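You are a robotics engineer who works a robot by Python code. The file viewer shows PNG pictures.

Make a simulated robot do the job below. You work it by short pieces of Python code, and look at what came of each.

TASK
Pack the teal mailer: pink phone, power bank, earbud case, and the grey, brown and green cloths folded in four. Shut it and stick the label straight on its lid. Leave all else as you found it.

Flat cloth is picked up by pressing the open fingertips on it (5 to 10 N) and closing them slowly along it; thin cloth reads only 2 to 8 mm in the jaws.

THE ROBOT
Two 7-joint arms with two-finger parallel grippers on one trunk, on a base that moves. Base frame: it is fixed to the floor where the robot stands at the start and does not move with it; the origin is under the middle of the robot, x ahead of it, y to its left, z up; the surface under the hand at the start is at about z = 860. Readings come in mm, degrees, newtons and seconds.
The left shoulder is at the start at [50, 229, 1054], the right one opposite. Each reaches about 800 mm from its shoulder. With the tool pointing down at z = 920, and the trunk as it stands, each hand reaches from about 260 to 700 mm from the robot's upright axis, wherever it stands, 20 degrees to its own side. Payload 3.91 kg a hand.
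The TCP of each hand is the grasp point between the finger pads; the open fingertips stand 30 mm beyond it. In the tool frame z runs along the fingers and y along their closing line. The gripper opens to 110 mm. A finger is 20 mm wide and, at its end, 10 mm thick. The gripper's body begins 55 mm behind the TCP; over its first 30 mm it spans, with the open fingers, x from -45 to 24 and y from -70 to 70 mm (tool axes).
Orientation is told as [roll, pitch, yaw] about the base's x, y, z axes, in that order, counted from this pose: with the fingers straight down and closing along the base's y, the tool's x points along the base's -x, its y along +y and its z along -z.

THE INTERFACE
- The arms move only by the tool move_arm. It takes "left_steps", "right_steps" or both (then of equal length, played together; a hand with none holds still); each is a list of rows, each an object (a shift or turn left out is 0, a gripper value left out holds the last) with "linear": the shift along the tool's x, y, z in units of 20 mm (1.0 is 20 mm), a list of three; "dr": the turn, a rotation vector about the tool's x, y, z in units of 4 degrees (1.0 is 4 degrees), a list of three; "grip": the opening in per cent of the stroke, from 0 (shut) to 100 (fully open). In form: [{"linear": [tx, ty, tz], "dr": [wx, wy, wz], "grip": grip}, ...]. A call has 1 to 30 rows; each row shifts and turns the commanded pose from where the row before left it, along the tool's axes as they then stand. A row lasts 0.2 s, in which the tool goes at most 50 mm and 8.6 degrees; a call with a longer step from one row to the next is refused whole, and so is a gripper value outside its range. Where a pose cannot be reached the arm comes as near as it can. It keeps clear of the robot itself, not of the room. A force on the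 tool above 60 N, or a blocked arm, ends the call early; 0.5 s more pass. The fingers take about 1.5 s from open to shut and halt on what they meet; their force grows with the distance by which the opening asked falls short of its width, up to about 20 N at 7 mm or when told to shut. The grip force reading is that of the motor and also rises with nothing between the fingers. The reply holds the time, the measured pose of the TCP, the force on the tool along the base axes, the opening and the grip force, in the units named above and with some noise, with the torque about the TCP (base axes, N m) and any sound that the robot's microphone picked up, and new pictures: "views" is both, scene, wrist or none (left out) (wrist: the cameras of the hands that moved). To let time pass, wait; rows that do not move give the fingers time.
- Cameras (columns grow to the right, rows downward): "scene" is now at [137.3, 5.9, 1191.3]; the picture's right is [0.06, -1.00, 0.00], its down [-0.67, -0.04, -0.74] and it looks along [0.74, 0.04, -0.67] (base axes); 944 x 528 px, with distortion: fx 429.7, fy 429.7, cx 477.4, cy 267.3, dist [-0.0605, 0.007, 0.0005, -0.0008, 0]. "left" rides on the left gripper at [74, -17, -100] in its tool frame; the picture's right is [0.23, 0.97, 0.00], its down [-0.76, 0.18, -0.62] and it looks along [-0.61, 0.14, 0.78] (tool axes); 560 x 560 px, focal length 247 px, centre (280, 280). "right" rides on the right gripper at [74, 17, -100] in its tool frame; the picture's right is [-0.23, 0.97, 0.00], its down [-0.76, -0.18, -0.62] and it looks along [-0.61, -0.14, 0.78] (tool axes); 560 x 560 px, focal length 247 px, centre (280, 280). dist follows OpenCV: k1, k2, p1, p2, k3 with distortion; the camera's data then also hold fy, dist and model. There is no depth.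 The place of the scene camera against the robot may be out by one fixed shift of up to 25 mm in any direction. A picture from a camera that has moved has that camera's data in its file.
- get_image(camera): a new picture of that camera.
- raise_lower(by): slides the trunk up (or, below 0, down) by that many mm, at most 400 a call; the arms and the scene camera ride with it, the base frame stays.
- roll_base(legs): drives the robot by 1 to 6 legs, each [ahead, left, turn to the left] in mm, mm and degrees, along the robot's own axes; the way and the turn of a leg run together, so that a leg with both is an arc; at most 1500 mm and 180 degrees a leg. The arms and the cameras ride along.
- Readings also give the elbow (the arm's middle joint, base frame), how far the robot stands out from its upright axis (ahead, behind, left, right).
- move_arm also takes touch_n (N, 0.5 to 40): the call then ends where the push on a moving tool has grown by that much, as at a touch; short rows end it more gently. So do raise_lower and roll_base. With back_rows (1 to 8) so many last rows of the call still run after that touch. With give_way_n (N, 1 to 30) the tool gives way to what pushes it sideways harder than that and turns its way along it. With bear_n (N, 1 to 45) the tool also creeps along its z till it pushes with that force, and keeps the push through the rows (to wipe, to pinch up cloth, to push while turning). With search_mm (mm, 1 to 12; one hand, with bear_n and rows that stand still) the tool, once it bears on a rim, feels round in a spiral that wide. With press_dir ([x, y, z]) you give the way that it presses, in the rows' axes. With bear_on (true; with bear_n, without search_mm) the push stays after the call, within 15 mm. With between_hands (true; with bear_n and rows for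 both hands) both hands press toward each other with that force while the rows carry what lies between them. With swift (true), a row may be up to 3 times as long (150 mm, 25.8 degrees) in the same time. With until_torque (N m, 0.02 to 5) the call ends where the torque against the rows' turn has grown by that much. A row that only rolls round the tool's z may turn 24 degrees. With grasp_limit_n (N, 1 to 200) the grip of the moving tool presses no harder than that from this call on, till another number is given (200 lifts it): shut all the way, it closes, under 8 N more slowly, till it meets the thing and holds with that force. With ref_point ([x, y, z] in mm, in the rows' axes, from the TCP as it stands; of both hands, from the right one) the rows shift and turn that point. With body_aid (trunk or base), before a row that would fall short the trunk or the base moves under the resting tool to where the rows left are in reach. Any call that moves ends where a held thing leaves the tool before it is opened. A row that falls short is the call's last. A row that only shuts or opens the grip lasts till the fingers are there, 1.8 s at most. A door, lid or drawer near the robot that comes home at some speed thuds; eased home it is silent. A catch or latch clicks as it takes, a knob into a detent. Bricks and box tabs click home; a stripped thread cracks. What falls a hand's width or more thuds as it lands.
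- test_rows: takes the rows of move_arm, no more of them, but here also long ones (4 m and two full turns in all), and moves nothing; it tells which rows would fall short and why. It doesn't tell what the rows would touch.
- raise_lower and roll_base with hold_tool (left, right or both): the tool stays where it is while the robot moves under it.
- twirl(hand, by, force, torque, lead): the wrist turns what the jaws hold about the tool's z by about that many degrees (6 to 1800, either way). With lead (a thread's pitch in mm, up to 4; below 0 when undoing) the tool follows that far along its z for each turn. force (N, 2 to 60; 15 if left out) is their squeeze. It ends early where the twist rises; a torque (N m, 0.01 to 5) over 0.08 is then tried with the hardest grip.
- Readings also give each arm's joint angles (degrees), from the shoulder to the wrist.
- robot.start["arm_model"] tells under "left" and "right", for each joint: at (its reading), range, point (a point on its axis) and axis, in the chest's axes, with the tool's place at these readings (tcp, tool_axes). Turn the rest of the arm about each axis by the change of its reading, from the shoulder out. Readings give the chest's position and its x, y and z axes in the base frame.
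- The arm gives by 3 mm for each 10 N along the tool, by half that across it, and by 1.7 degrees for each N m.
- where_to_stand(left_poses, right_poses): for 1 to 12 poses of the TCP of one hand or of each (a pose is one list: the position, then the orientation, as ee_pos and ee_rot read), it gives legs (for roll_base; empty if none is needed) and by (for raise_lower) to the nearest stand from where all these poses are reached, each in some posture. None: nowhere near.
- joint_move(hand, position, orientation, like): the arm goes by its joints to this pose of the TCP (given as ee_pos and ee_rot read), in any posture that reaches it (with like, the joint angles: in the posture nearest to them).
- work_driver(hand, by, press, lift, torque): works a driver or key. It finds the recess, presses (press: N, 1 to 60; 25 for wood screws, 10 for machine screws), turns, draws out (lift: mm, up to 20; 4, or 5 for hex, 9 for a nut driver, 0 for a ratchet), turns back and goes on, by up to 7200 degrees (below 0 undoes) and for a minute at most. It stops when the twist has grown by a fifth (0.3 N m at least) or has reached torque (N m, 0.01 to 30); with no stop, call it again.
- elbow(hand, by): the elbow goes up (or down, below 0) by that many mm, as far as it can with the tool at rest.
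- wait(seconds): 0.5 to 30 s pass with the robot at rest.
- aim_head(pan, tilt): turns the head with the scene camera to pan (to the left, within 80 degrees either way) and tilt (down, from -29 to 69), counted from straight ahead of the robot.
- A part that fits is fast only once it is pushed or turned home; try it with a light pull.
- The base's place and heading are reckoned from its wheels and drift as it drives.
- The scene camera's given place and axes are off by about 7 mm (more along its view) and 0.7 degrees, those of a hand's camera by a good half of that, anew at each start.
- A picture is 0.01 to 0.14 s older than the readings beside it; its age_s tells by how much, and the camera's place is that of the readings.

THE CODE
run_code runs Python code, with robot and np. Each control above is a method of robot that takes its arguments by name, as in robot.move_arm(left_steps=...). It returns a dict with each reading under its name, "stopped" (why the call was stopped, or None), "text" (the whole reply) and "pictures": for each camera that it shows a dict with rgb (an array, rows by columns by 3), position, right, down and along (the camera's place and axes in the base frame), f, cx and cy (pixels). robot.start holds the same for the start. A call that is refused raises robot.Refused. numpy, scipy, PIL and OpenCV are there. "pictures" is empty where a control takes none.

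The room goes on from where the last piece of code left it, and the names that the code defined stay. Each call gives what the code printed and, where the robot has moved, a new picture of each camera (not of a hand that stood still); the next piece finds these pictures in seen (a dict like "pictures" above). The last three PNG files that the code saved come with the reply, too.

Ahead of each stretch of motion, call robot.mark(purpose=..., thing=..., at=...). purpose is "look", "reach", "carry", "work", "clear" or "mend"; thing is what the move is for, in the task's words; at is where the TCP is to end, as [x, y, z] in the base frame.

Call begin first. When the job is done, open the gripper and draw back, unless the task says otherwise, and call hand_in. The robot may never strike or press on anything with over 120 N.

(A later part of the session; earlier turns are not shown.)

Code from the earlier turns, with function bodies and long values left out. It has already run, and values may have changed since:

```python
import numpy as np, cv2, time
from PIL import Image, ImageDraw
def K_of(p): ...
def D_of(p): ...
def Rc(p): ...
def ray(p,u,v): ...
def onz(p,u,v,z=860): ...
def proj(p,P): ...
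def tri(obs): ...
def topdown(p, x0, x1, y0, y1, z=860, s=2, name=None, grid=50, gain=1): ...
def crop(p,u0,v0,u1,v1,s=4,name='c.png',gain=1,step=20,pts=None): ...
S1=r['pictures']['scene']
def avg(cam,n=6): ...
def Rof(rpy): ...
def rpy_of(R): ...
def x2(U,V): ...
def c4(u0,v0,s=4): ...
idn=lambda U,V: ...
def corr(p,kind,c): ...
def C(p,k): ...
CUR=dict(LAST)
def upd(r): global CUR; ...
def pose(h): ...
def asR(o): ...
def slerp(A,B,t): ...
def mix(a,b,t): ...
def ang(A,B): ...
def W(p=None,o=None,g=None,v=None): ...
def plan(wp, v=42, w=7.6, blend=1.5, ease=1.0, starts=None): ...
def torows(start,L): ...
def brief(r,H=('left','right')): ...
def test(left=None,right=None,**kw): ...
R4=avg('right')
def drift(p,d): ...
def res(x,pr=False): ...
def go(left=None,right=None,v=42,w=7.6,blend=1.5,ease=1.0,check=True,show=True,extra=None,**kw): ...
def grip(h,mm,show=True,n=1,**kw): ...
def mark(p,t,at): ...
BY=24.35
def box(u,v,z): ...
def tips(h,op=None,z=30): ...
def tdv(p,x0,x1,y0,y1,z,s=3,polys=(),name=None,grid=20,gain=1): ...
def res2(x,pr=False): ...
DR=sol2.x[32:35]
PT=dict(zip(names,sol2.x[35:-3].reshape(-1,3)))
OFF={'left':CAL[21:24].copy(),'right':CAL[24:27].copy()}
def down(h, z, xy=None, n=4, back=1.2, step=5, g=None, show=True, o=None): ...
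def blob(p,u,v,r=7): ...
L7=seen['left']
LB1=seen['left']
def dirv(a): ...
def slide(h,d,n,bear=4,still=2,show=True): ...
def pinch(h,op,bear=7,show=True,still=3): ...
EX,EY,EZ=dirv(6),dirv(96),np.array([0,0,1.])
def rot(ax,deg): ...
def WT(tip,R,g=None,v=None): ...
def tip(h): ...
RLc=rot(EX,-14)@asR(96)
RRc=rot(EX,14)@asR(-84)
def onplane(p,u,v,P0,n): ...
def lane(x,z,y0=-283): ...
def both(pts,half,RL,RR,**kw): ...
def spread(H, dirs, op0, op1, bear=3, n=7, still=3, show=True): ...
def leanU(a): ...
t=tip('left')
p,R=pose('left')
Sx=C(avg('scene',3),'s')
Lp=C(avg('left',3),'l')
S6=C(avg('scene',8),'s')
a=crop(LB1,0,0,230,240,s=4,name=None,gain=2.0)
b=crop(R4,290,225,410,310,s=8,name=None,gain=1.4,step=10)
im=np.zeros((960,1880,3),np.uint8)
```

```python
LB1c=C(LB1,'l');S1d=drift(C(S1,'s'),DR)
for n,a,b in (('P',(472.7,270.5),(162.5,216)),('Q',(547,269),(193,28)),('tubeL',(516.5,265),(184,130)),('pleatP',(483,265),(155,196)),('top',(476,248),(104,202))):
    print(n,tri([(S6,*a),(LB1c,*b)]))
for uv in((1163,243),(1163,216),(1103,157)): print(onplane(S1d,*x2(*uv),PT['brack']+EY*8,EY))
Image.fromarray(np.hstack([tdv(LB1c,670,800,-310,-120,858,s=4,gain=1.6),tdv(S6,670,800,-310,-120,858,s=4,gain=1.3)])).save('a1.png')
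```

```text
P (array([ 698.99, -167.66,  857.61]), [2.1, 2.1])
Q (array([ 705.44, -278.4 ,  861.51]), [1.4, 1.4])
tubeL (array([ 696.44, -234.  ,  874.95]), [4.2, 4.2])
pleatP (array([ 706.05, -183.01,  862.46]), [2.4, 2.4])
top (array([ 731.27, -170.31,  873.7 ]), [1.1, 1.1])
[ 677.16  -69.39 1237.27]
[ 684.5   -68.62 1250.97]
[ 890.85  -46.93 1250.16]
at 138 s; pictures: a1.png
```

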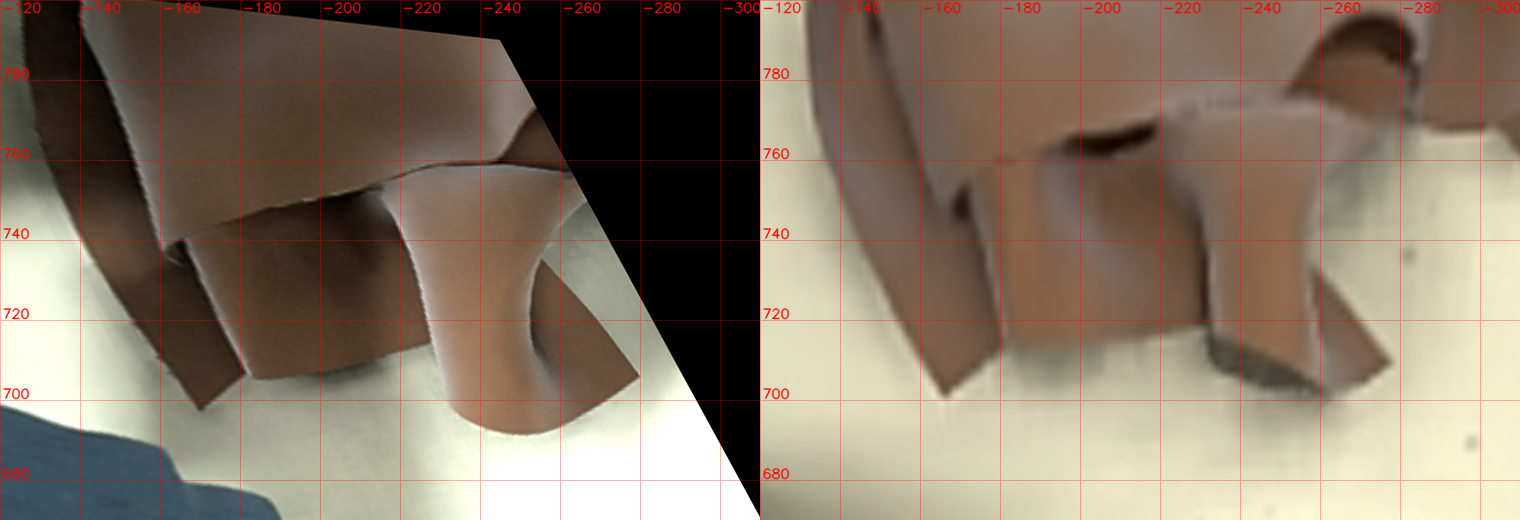

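```python
Pb=np.array([699.5,-167.5,0])
T=Pb+22*dirv(33)+2.5*dirv(-57)-OFF['left']*[1,1,0]
mark('reach','brown cloth',T+[0,0,891])
r=go(left=[W([600,0,1030],60,g=30),W([535,-115,990],110)],right=[W([535,-490,1030],-65,g=0),W([500,-430,990],-70)],v=40,show=False)
r=upd(robot.roll_base(legs=[[75,-50,0]]));print(r['robot x, y, heading'],r['stopped']);brief(r)
S7=C(avg('scene',5),'s')
pts=np.array([PT[k] for k in('labTL','labTR','labBR','labBL','tabFR','bFRt','bFLt','bFRb','bBRt','greenR','wingR','lidR')]+[[699,-167.7,857.6],[705.4,-278.4,859]])
crop(S7,0,0,944,528,s=2,name='a1.png',pts=proj(S7,pts),step=50)
```

```text
[207.0, -236.6, 6.1] None
t=142.8 stopped=None
 left: [613.0, -156.3, 989.6] [0.4, -0.2, 109.7] F=[0.2, -0.1, -0.1] open=29.9 gf=0.2 q=[95.0, 22.0, -100.9, 102.9, -87.1, 80.3, 4.2]
 right: [577.9, -471.2, 989.8] [-0.2, -0.1, -69.9] F=[0.2, 0.2, -0.2] open=0.0 gf=14.2 q=[104.5, 69.2, -112.3, 128.6, -91.4, 80.3, -45.7]
at 143 s; pictures: scene, right, left, a1.png
```

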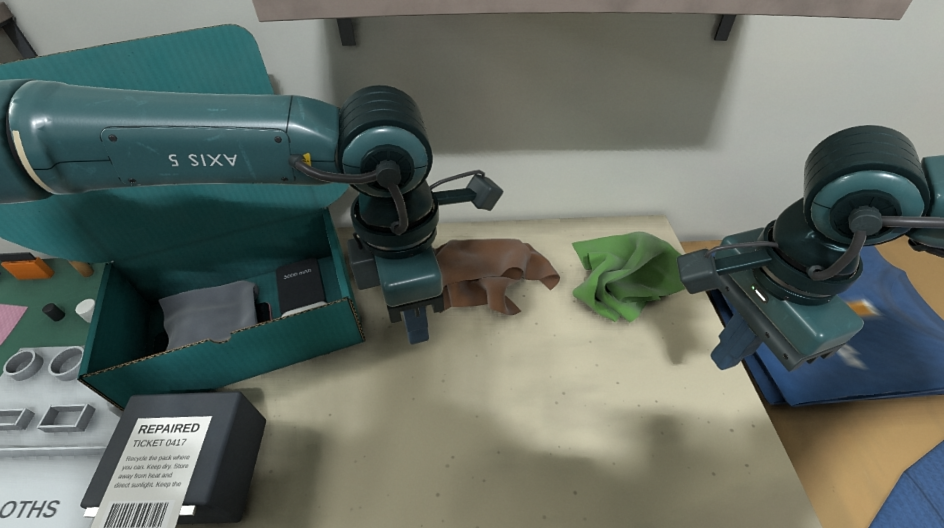

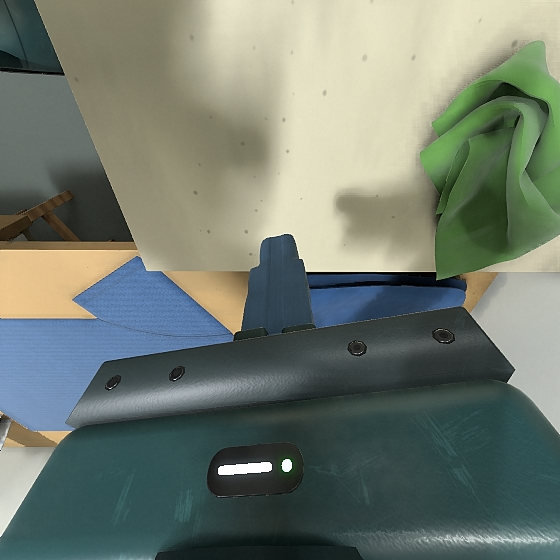

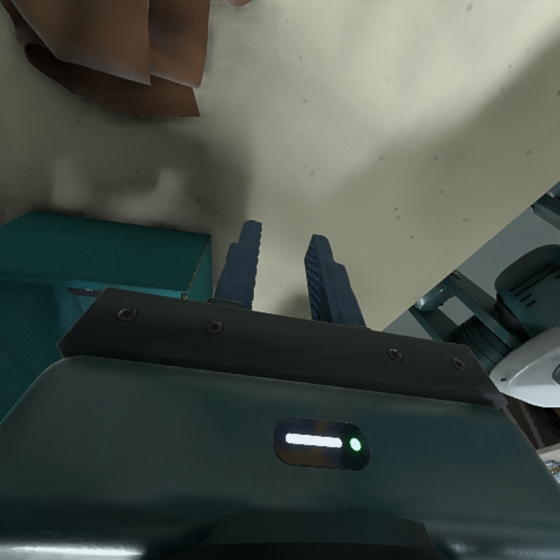

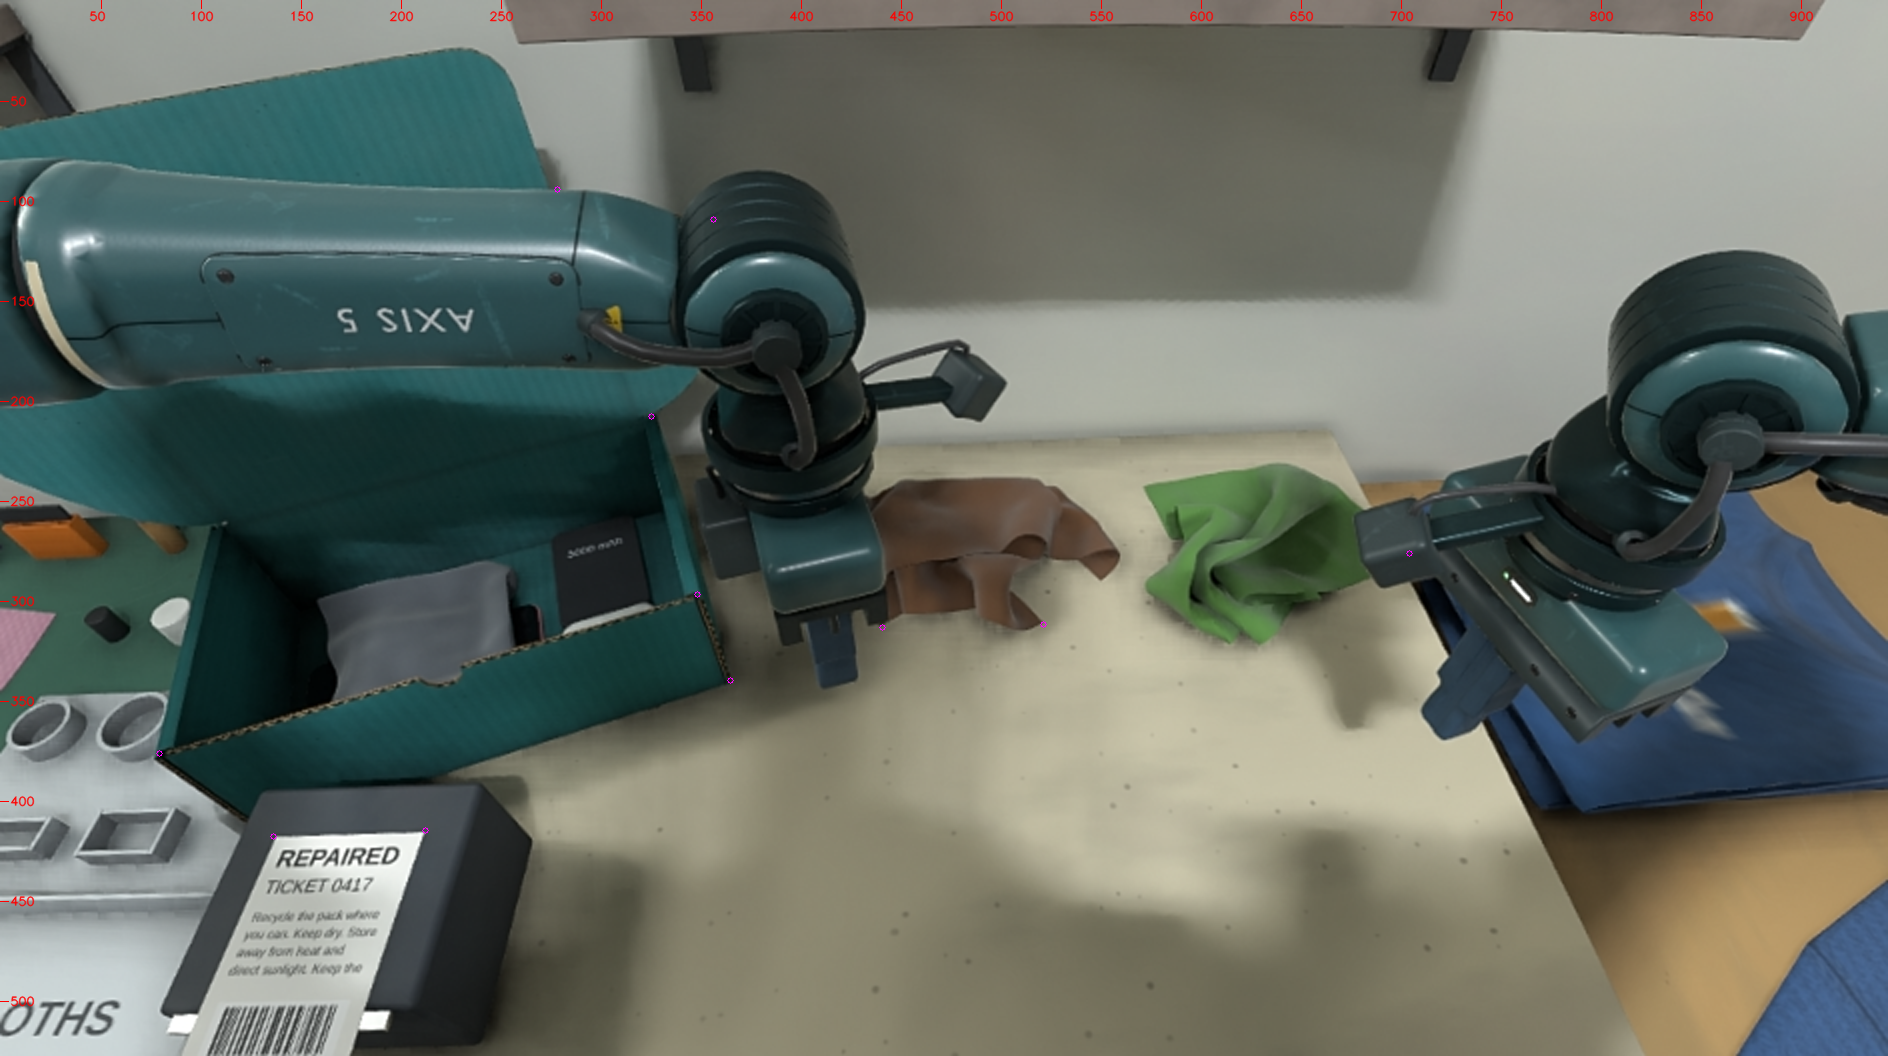

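```python
print('shelf',tri([(S1d,*x2(1163,243)),(S7,*x2(520,43))]),onz(S7,*x2(1799,40),1237))
r=go(left=[W([655,-158,950],118),W(T+[0,0,925],123),W(T+[0,0,908],v=15)],v=32)
Lp=C(avg('left',3),'l')
tdv(Lp,660,790,-240,-100,858,s=6,polys=tips('left'),name='a2.png',gain=1.8)
```

```text
shelf (array([ 666.62,  -67.89, 1239.17]), [0.7, 0.7]) [ 724.89 -551.78 1237.  ]
t=144.5 stopped=None
 left: [719.5, -158.3, 908.2] [-0.1, -0.1, 122.9] F=[0.1, 0.0, -0.1] open=29.9 gf=0.2 q=[85.0, 10.5, -103.4, 70.2, -90.0, 75.0, -2.6]
 left joints allow a turn about the tool's z of: [170.0, -170.0]
at 145 s; pictures: scene, left, a2.png
```

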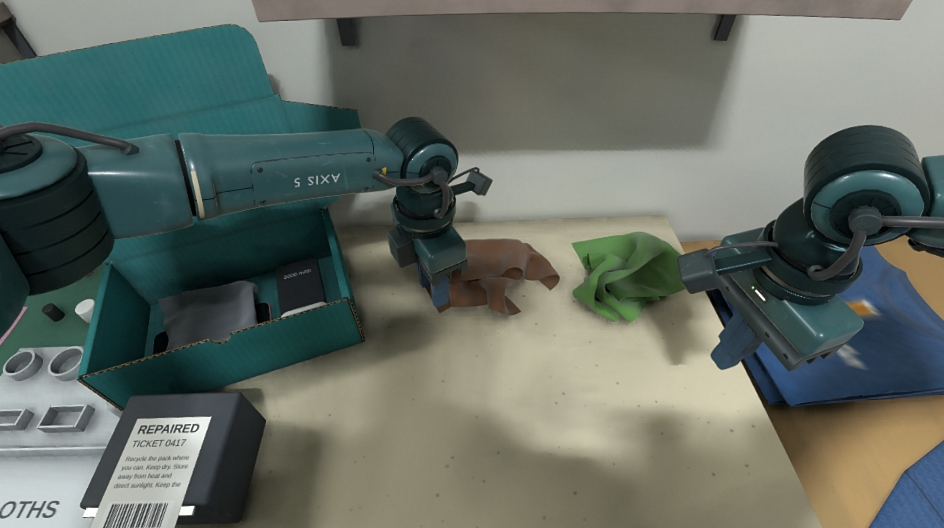

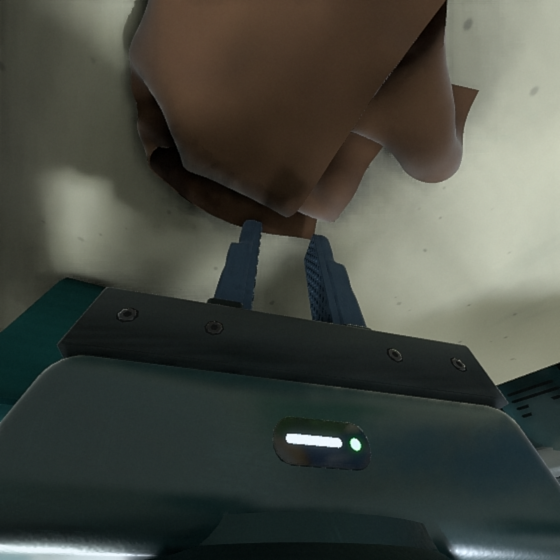

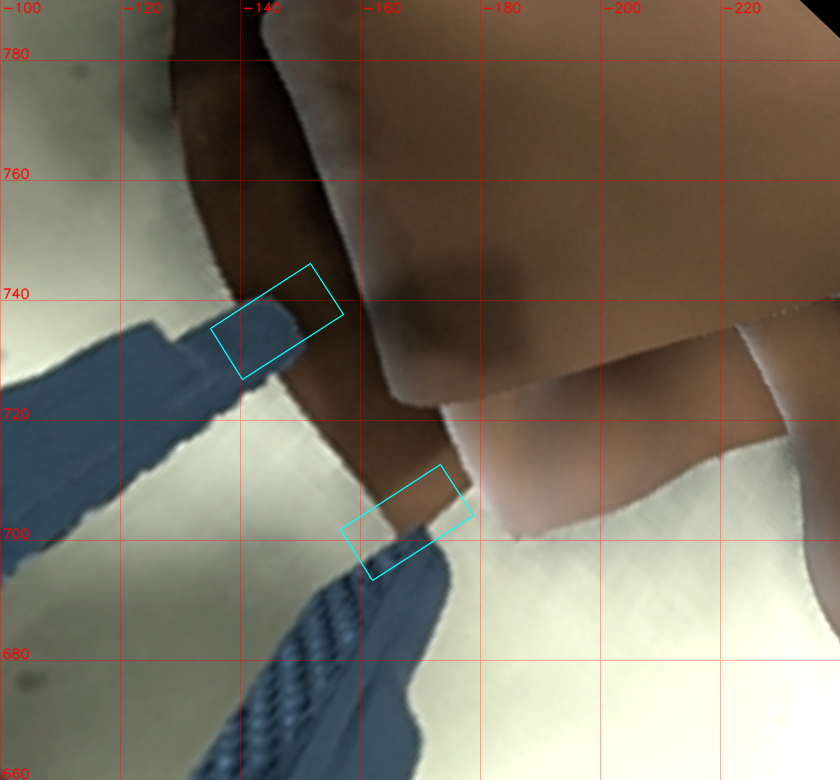

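```python
T2=np.array([719.5,-158.3,0])+2*dirv(33)+.5*dirv(-57)
mark('work','brown cloth',T2+[0,0,890])
r=go(left=[W(T2+[0,0,894],123)],v=10,show=False)
r=pinch('left',30)
Lp=C(avg('left',3),'l')
crop(Lp,200,160,380,300,s=6,name='a1.png',gain=2.2,step=10)
```

```text
t=147.7 stopped=None
 left: [721.3, -158.9, 890.6] [0.0, 0.6, 123.1] F=[-0.8, -0.5, 7.1] open=2.1 gf=15.0 q=[82.9, 10.0, -103.8, 68.4, -91.0, 72.9, -3.3]
 left joints allow a turn about the tool's z of: [160.0, -170.0]
at 148 s; pictures: scene, left, a1.png
```

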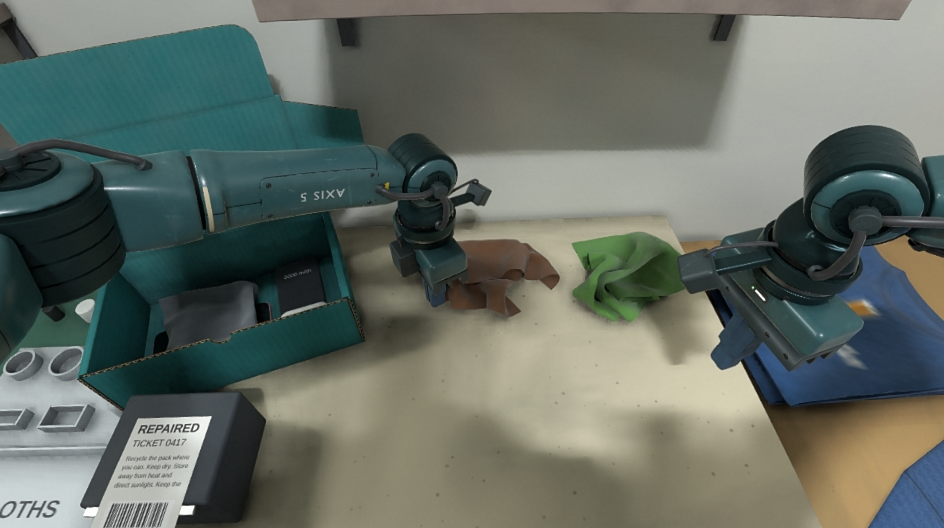

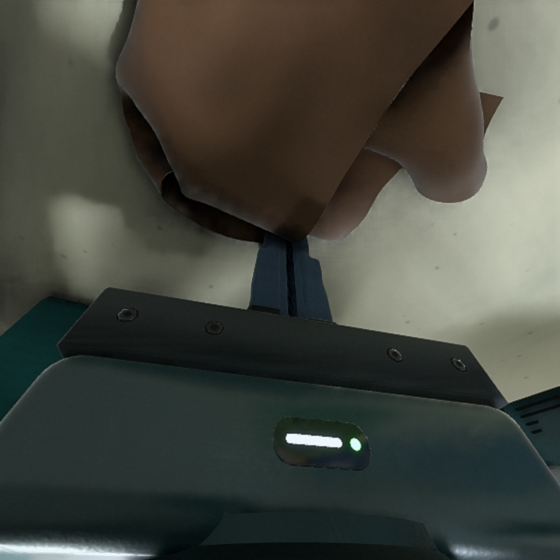

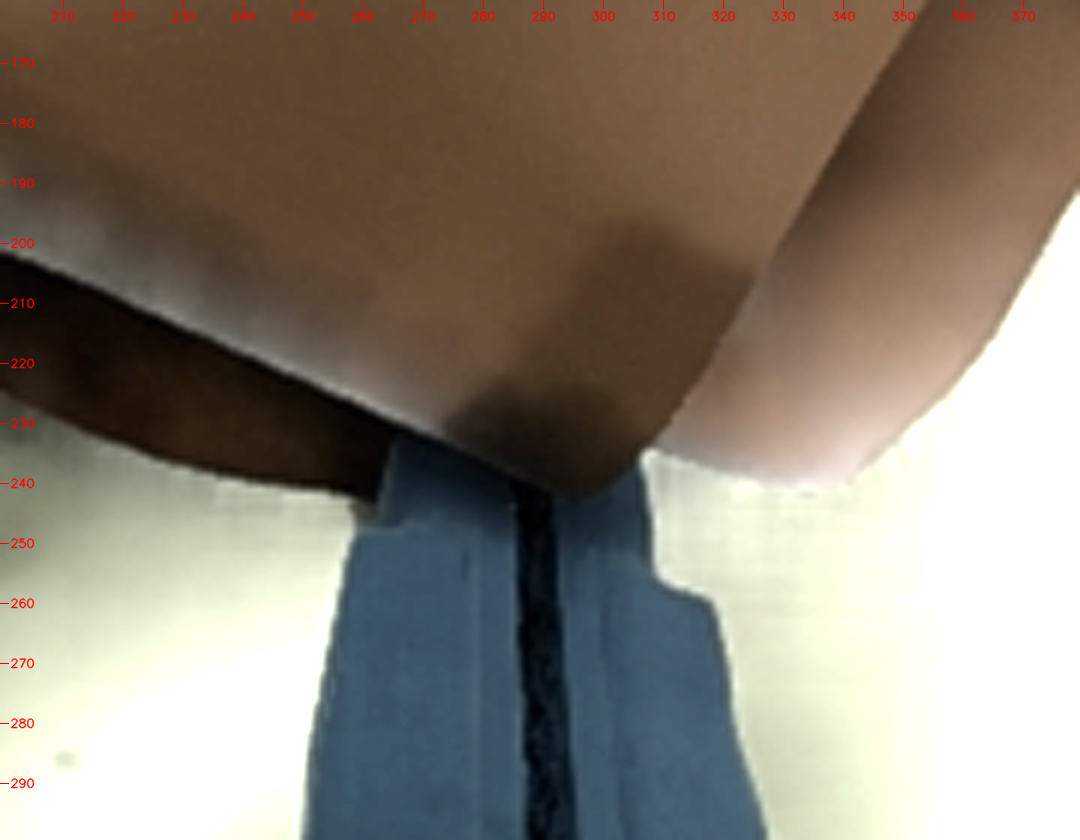

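```python
mark('work','brown cloth',[625,-160,945])
r=go(left=[W([708,-152,908],121,v=14),W([625,-160,945],125)],v=20)
Sx=C(avg('scene',4),'s');Lp=C(avg('left',2),'l')
crop(Sx,420,220,620,380,s=6,name='a1.png',gain=1.4,step=10)
```

```text
t=149.8 stopped=None
 left: [624.7, -159.0, 941.7] [0.0, -0.3, 124.8] F=[0.1, 0.0, 0.1] open=2.1 gf=14.9 q=[89.6, 19.9, -103.3, 98.4, -92.3, 77.1, 17.9]
 left joints allow a turn about the tool's z of: [190.0, -150.0]
at 150 s; pictures: scene, left, a1.png
```

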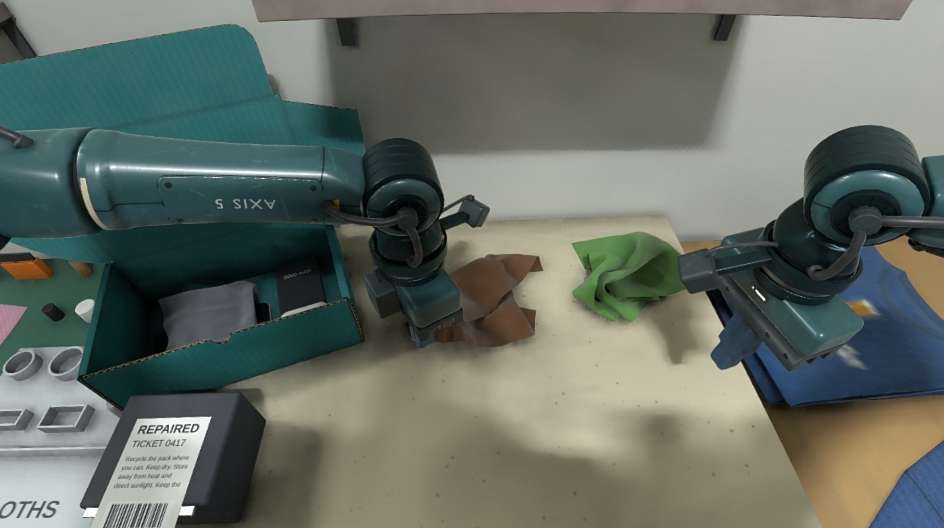

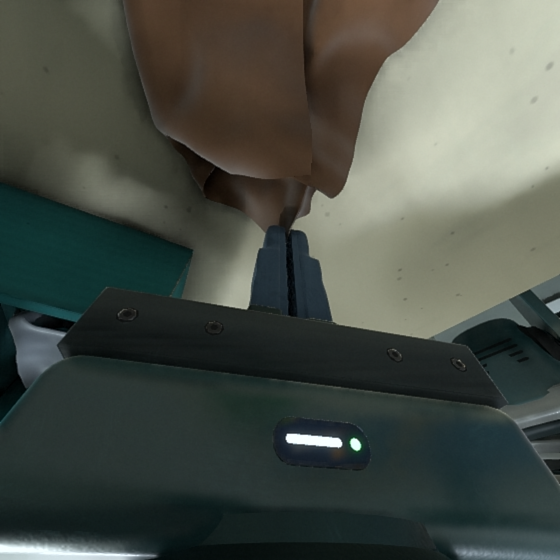

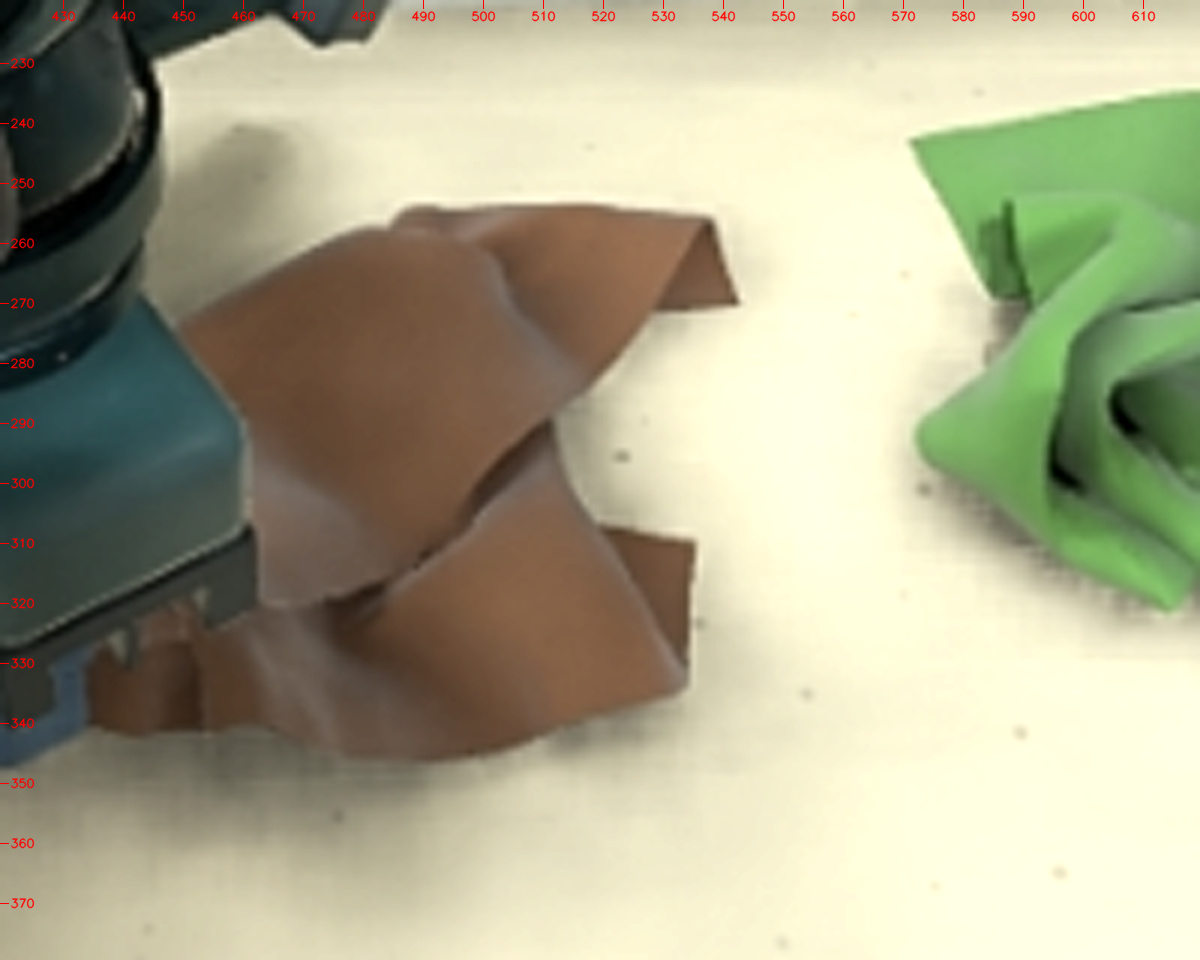

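```python
Q=onz(Sx,535.5,309.5,858);print(Q,onz(Sx,519,307,858),onz(Sx,534,332,858))
Tq=Q*[1,1,0]+[-7,1,0]
Rq=rot(EX,8)@asR(5)
print(test(right=[WT([630,-400,935],asR(-20)),WT(Tq+[0,-5,895],Rq),WT(Tq+[0,0,858],Rq)])['text'])
mark('reach','brown cloth',Tq+[0,0,889])
r=go(right=[WT([630,-400,930],asR(-20)),WT(Tq+[0,-8,900],Rq),WT(Tq+[0,-2,878],Rq,v=15)],v=32)
Rp=C(avg('right',3),'r')
tdv(Rp,620,780,-350,-200,858,s=6,polys=tips('right'),name='a2.png',gain=1.5)
```

```text
[ 711.45 -298.27  858.  ] [ 714.73 -275.46  858.  ] [ 674.23 -294.68  858.  ]
every row is in reach
t=153.0 stopped=None
 right: [704.8, -303.5, 907.8] [8.2, 0.4, 5.1] F=[-0.2, 0.2, 0.5] open=0.0 gf=15.3 q=[87.4, 31.8, -106.5, 89.3, -87.1, 65.4, -123.0]
 right joints allow a turn about the tool's z of: [300.0, -50.0]
at 153 s; pictures: scene, right, a2.png
```

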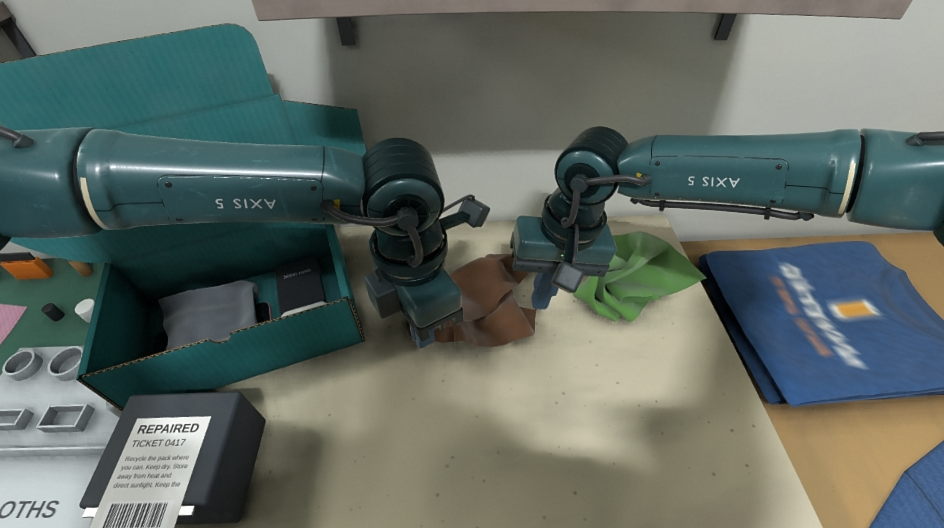

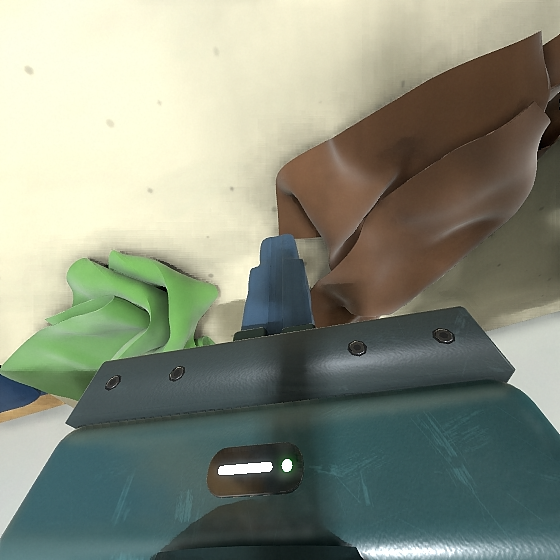

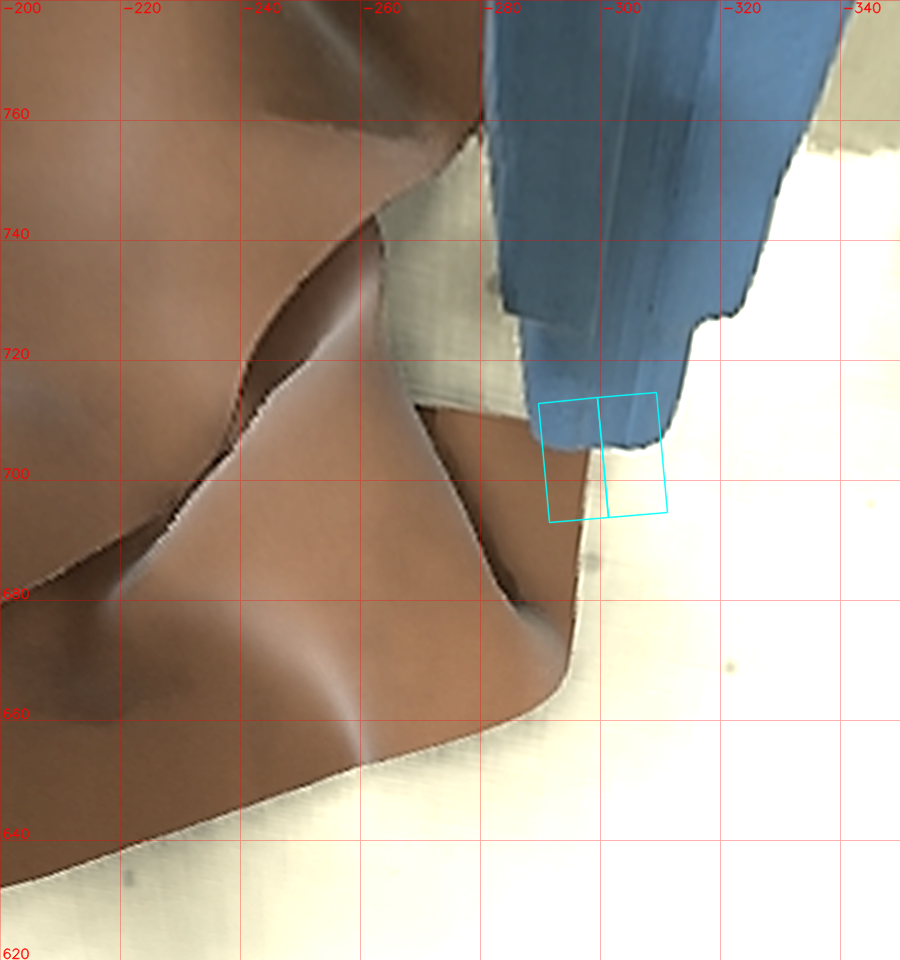

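```python
mark('work','brown cloth',[702.4,-290.5,888])
r=go(right=[WT([703,-293,868],rot(EX,2)@asR(3)),WT([702.4,-290.5,862],rot(EX,2)@asR(3))],v=9,show=False)
r=upd(robot.move_arm(right_steps=[{'linear':[0,0,0]}]*3,bear_n=4,bear_on=True));brief(r,['right'])
mark('work','brown cloth',[510,-215,915])
r=go(left=[WT([560,-185,900],135),WT([512,-212,885],150,v=8)],v=16)
Sx=C(avg('scene',4),'s');Rp=C(avg('right',3),'r')
tdv(Rp,540,780,-350,-150,858,s=4.5,polys=tips('right'),name='a2.png',gain=1.5)
```

```text
t=155.2 stopped=None
 right: [703.0, -291.5, 887.7] [1.8, -0.1, 2.9] F=[0.2, 0.3, 1.1] open=0.0 gf=15.6 q=[87.1, 25.6, -110.2, 86.3, -90.6, 66.7, -116.0]
 right joints allow a turn about the tool's z of: [280.0, -50.0]
t=158.3 stopped=None
 left: [511.8, -212.3, 915.4] [0.0, 0.0, 150.2] F=[0.4, 0.1, 0.0] open=2.1 gf=14.6 q=[85.7, 13.0, -106.0, 114.6, -101.1, 76.5, 67.9]
 left joints allow a turn about the tool's z of: [240.0, -120.0]
at 158 s; pictures: scene, right, left, a2.png
```

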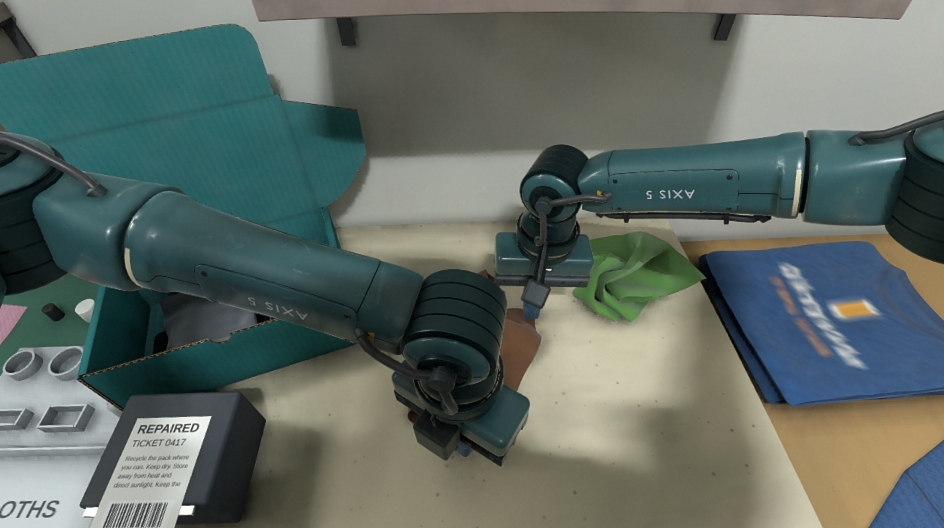

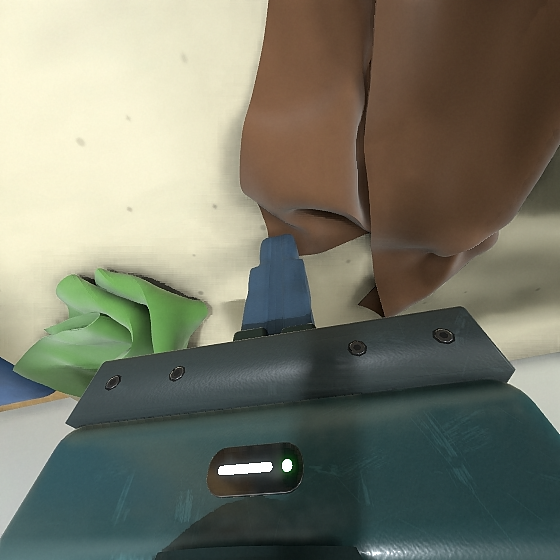

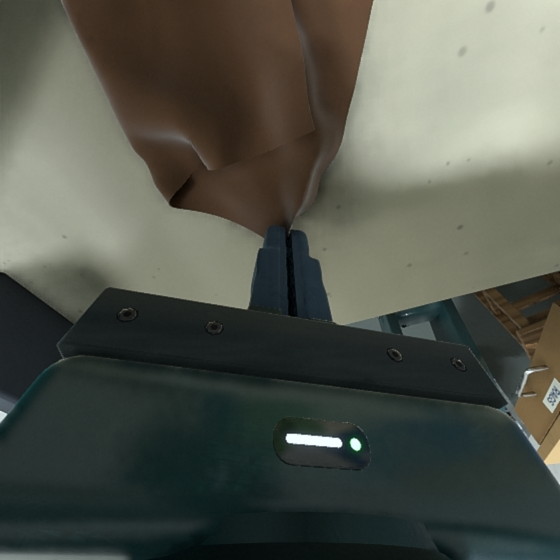

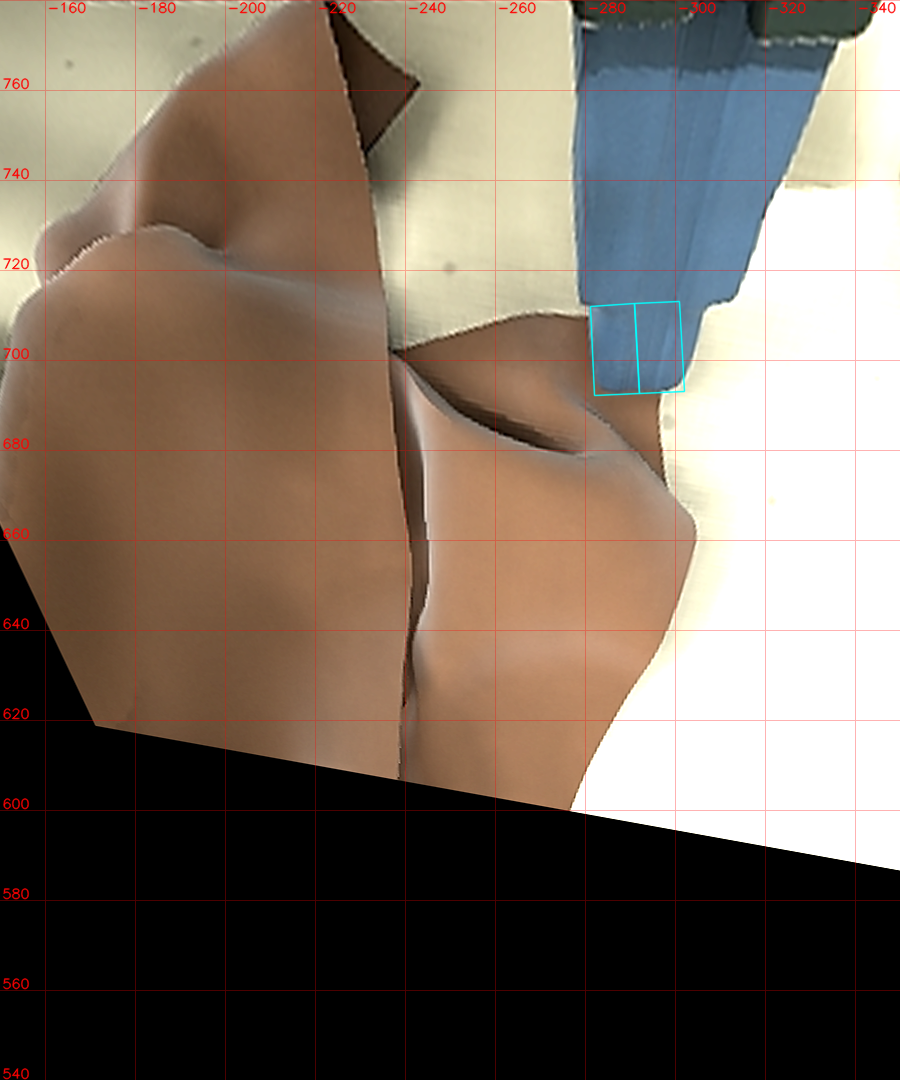

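```python
r=go(left=[WT([491,-216,880],155)],v=4,touch_n=1.5)
Sx=C(avg('scene',4),'s');Rp=C(avg('right',3),'r')
tdv(Rp,600,780,-350,-150,858,s=5,polys=tips('right'),name='a2.png',gain=1.5)
crop(Sx,470,270,590,390,s=7,name='a1.png',gain=1.5,step=10)
print(CUR['right_force'])
```

```text
t=160.2 stopped=None
 left: [491.4, -215.8, 910.2] [0.1, -0.2, 155.0] F=[0.1, 0.2, -0.3] open=2.1 gf=14.7 q=[84.4, 12.1, -106.4, 117.2, -103.0, 77.0, 76.6]
 left joints allow a turn about the tool's z of: [250.0, -100.0]
[0.1, -0.3, 4.3]
at 160 s; pictures: scene, left, a2.png, a1.png
```

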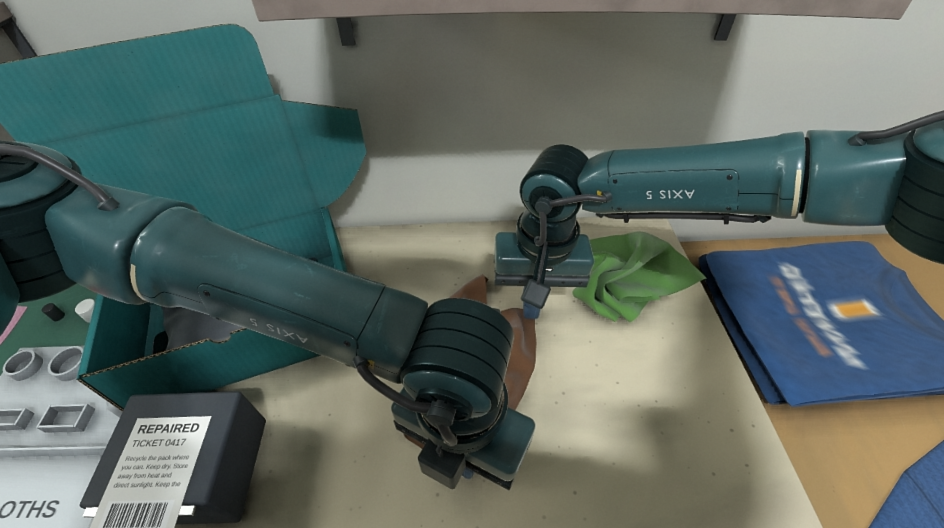

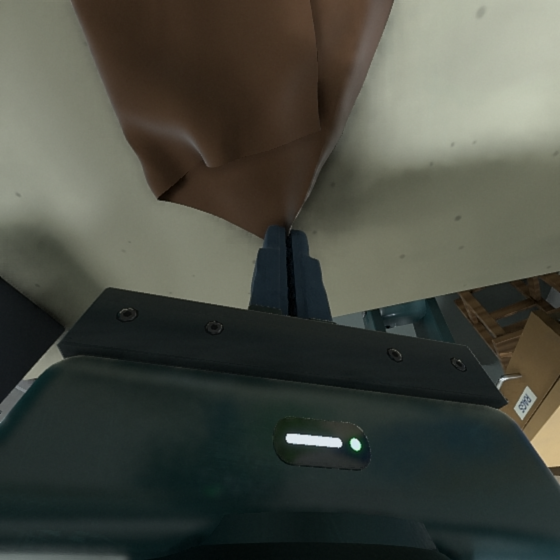

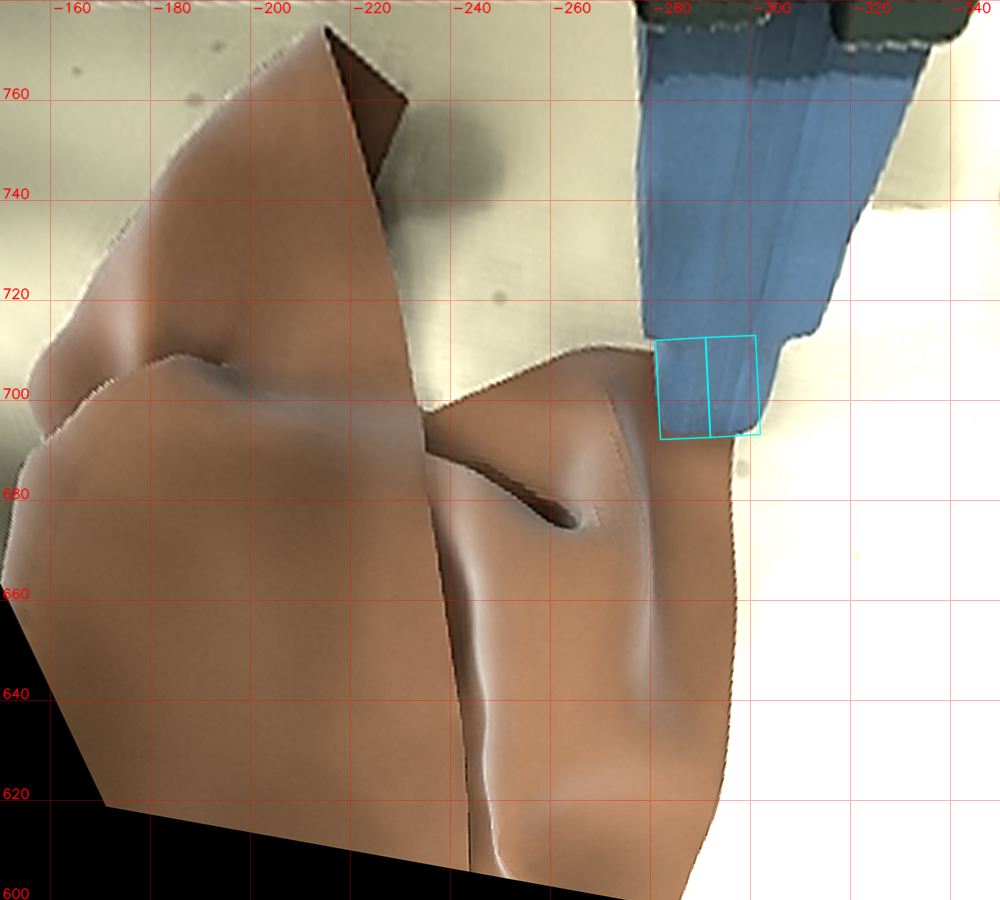

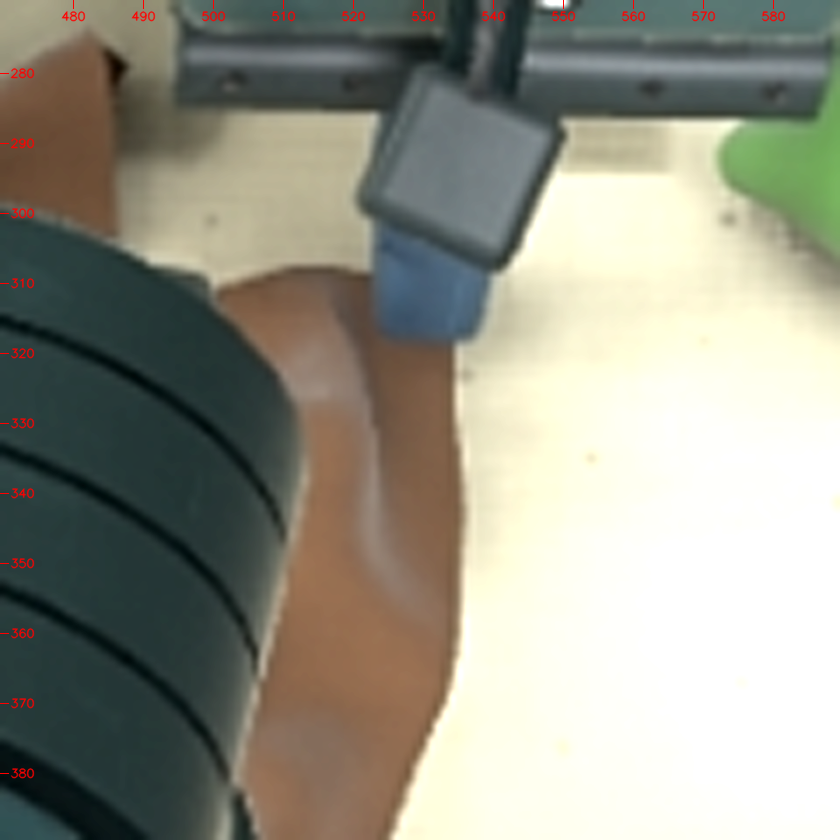

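```python
mark('reach','brown cloth',[699.5,-272,888])
t=tip('right')
r=go(right=[WT(t+[0,0,14],asR(5),v=14),WT([699.5,-272,873],asR(8),g=30)],v=10)
Rp=C(avg('right',3),'r')
tdv(Rp,620,760,-340,-200,858,s=6,polys=tips('right'),name='a2.png',gain=1.5)
```

```text
t=161.4 stopped=None
 right: [699.3, -271.5, 902.3] [0.0, 0.0, 7.9] F=[-0.1, 0.3, -0.1] open=29.9 gf=0.1 q=[88.7, 22.3, -109.4, 85.8, -89.7, 70.1, -118.4]
 right joints allow a turn about the tool's z of: [290.0, -50.0]
at 161 s; pictures: scene, right, a2.png
```

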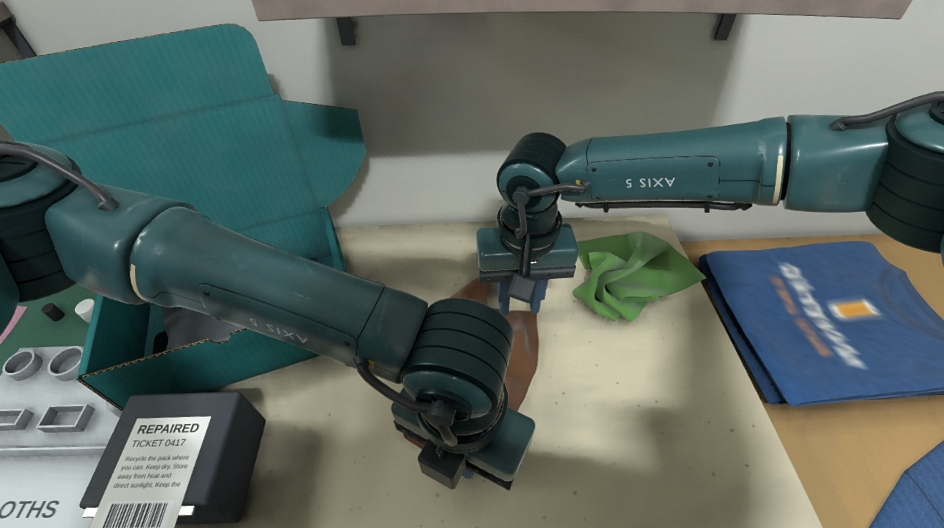

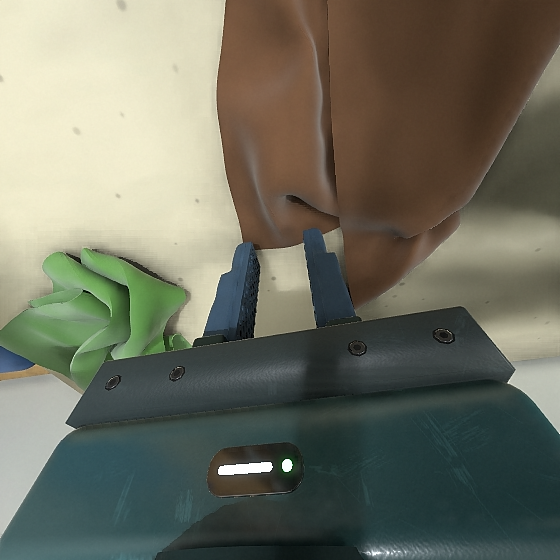

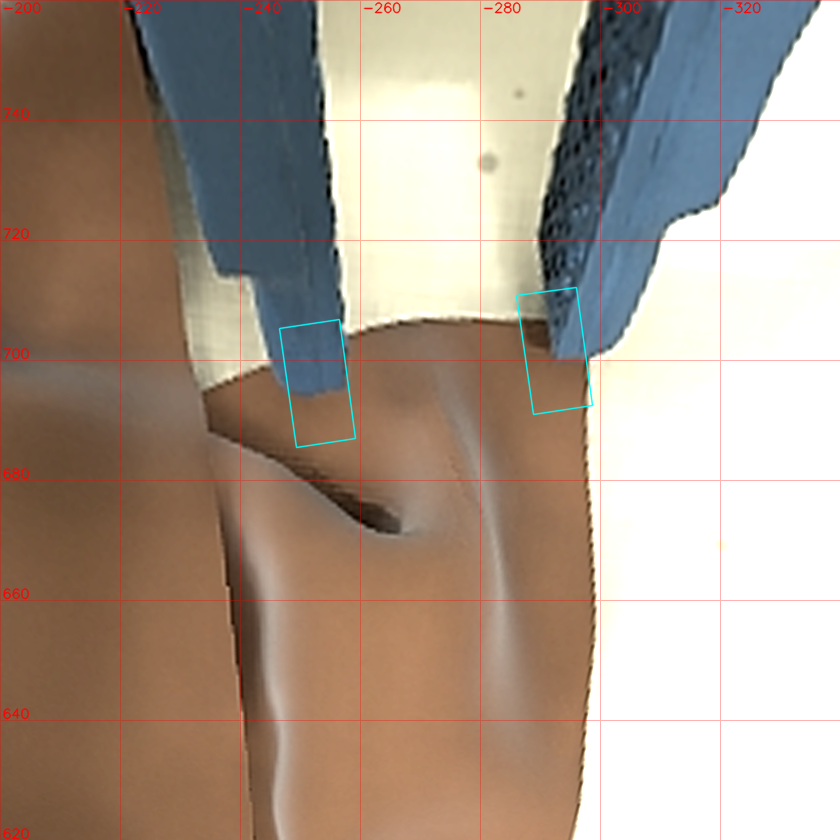

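```python
mark('work','brown cloth',[698,-271.5,888])
r=go(right=[WT([698,-271.5,862],asR(8))],v=10,show=False,grasp_limit_n=15)
r=pinch('right',30)
Rp=C(avg('right',3),'r')
crop(Rp,200,160,380,300,s=6,name='a1.png',gain=1.6,step=10)
ctr=lane(490,1105)
WL=[WT([505,-195,930],rot(EX,-6)@asR(135)),WT(lane(510,1010)+108*EY,rot(EX,-14)@asR(108)),WT(ctr+110*EY,RLc)]
WR=[WT([650,-320,925],rot(EX,4)@asR(-30)),WT(lane(550,1010)-100*EY,rot(EX,14)@asR(-72)),WT(ctr-110*EY,RRc)]
print(test(left=WL,right=WR,v=30)['text'])
```

```text
t=164.9 stopped=None
 right: [698.0, -271.3, 887.5] [0.2, -0.4, 8.1] F=[1.6, 0.9, 5.8] open=2.1 gf=16.8 q=[87.2, 22.1, -110.0, 85.4, -91.3, 68.4, -118.3]
 right joints allow a turn about the tool's z of: [290.0, -50.0]
every row is in reach
at 165 s; pictures: scene, right, a1.png
```

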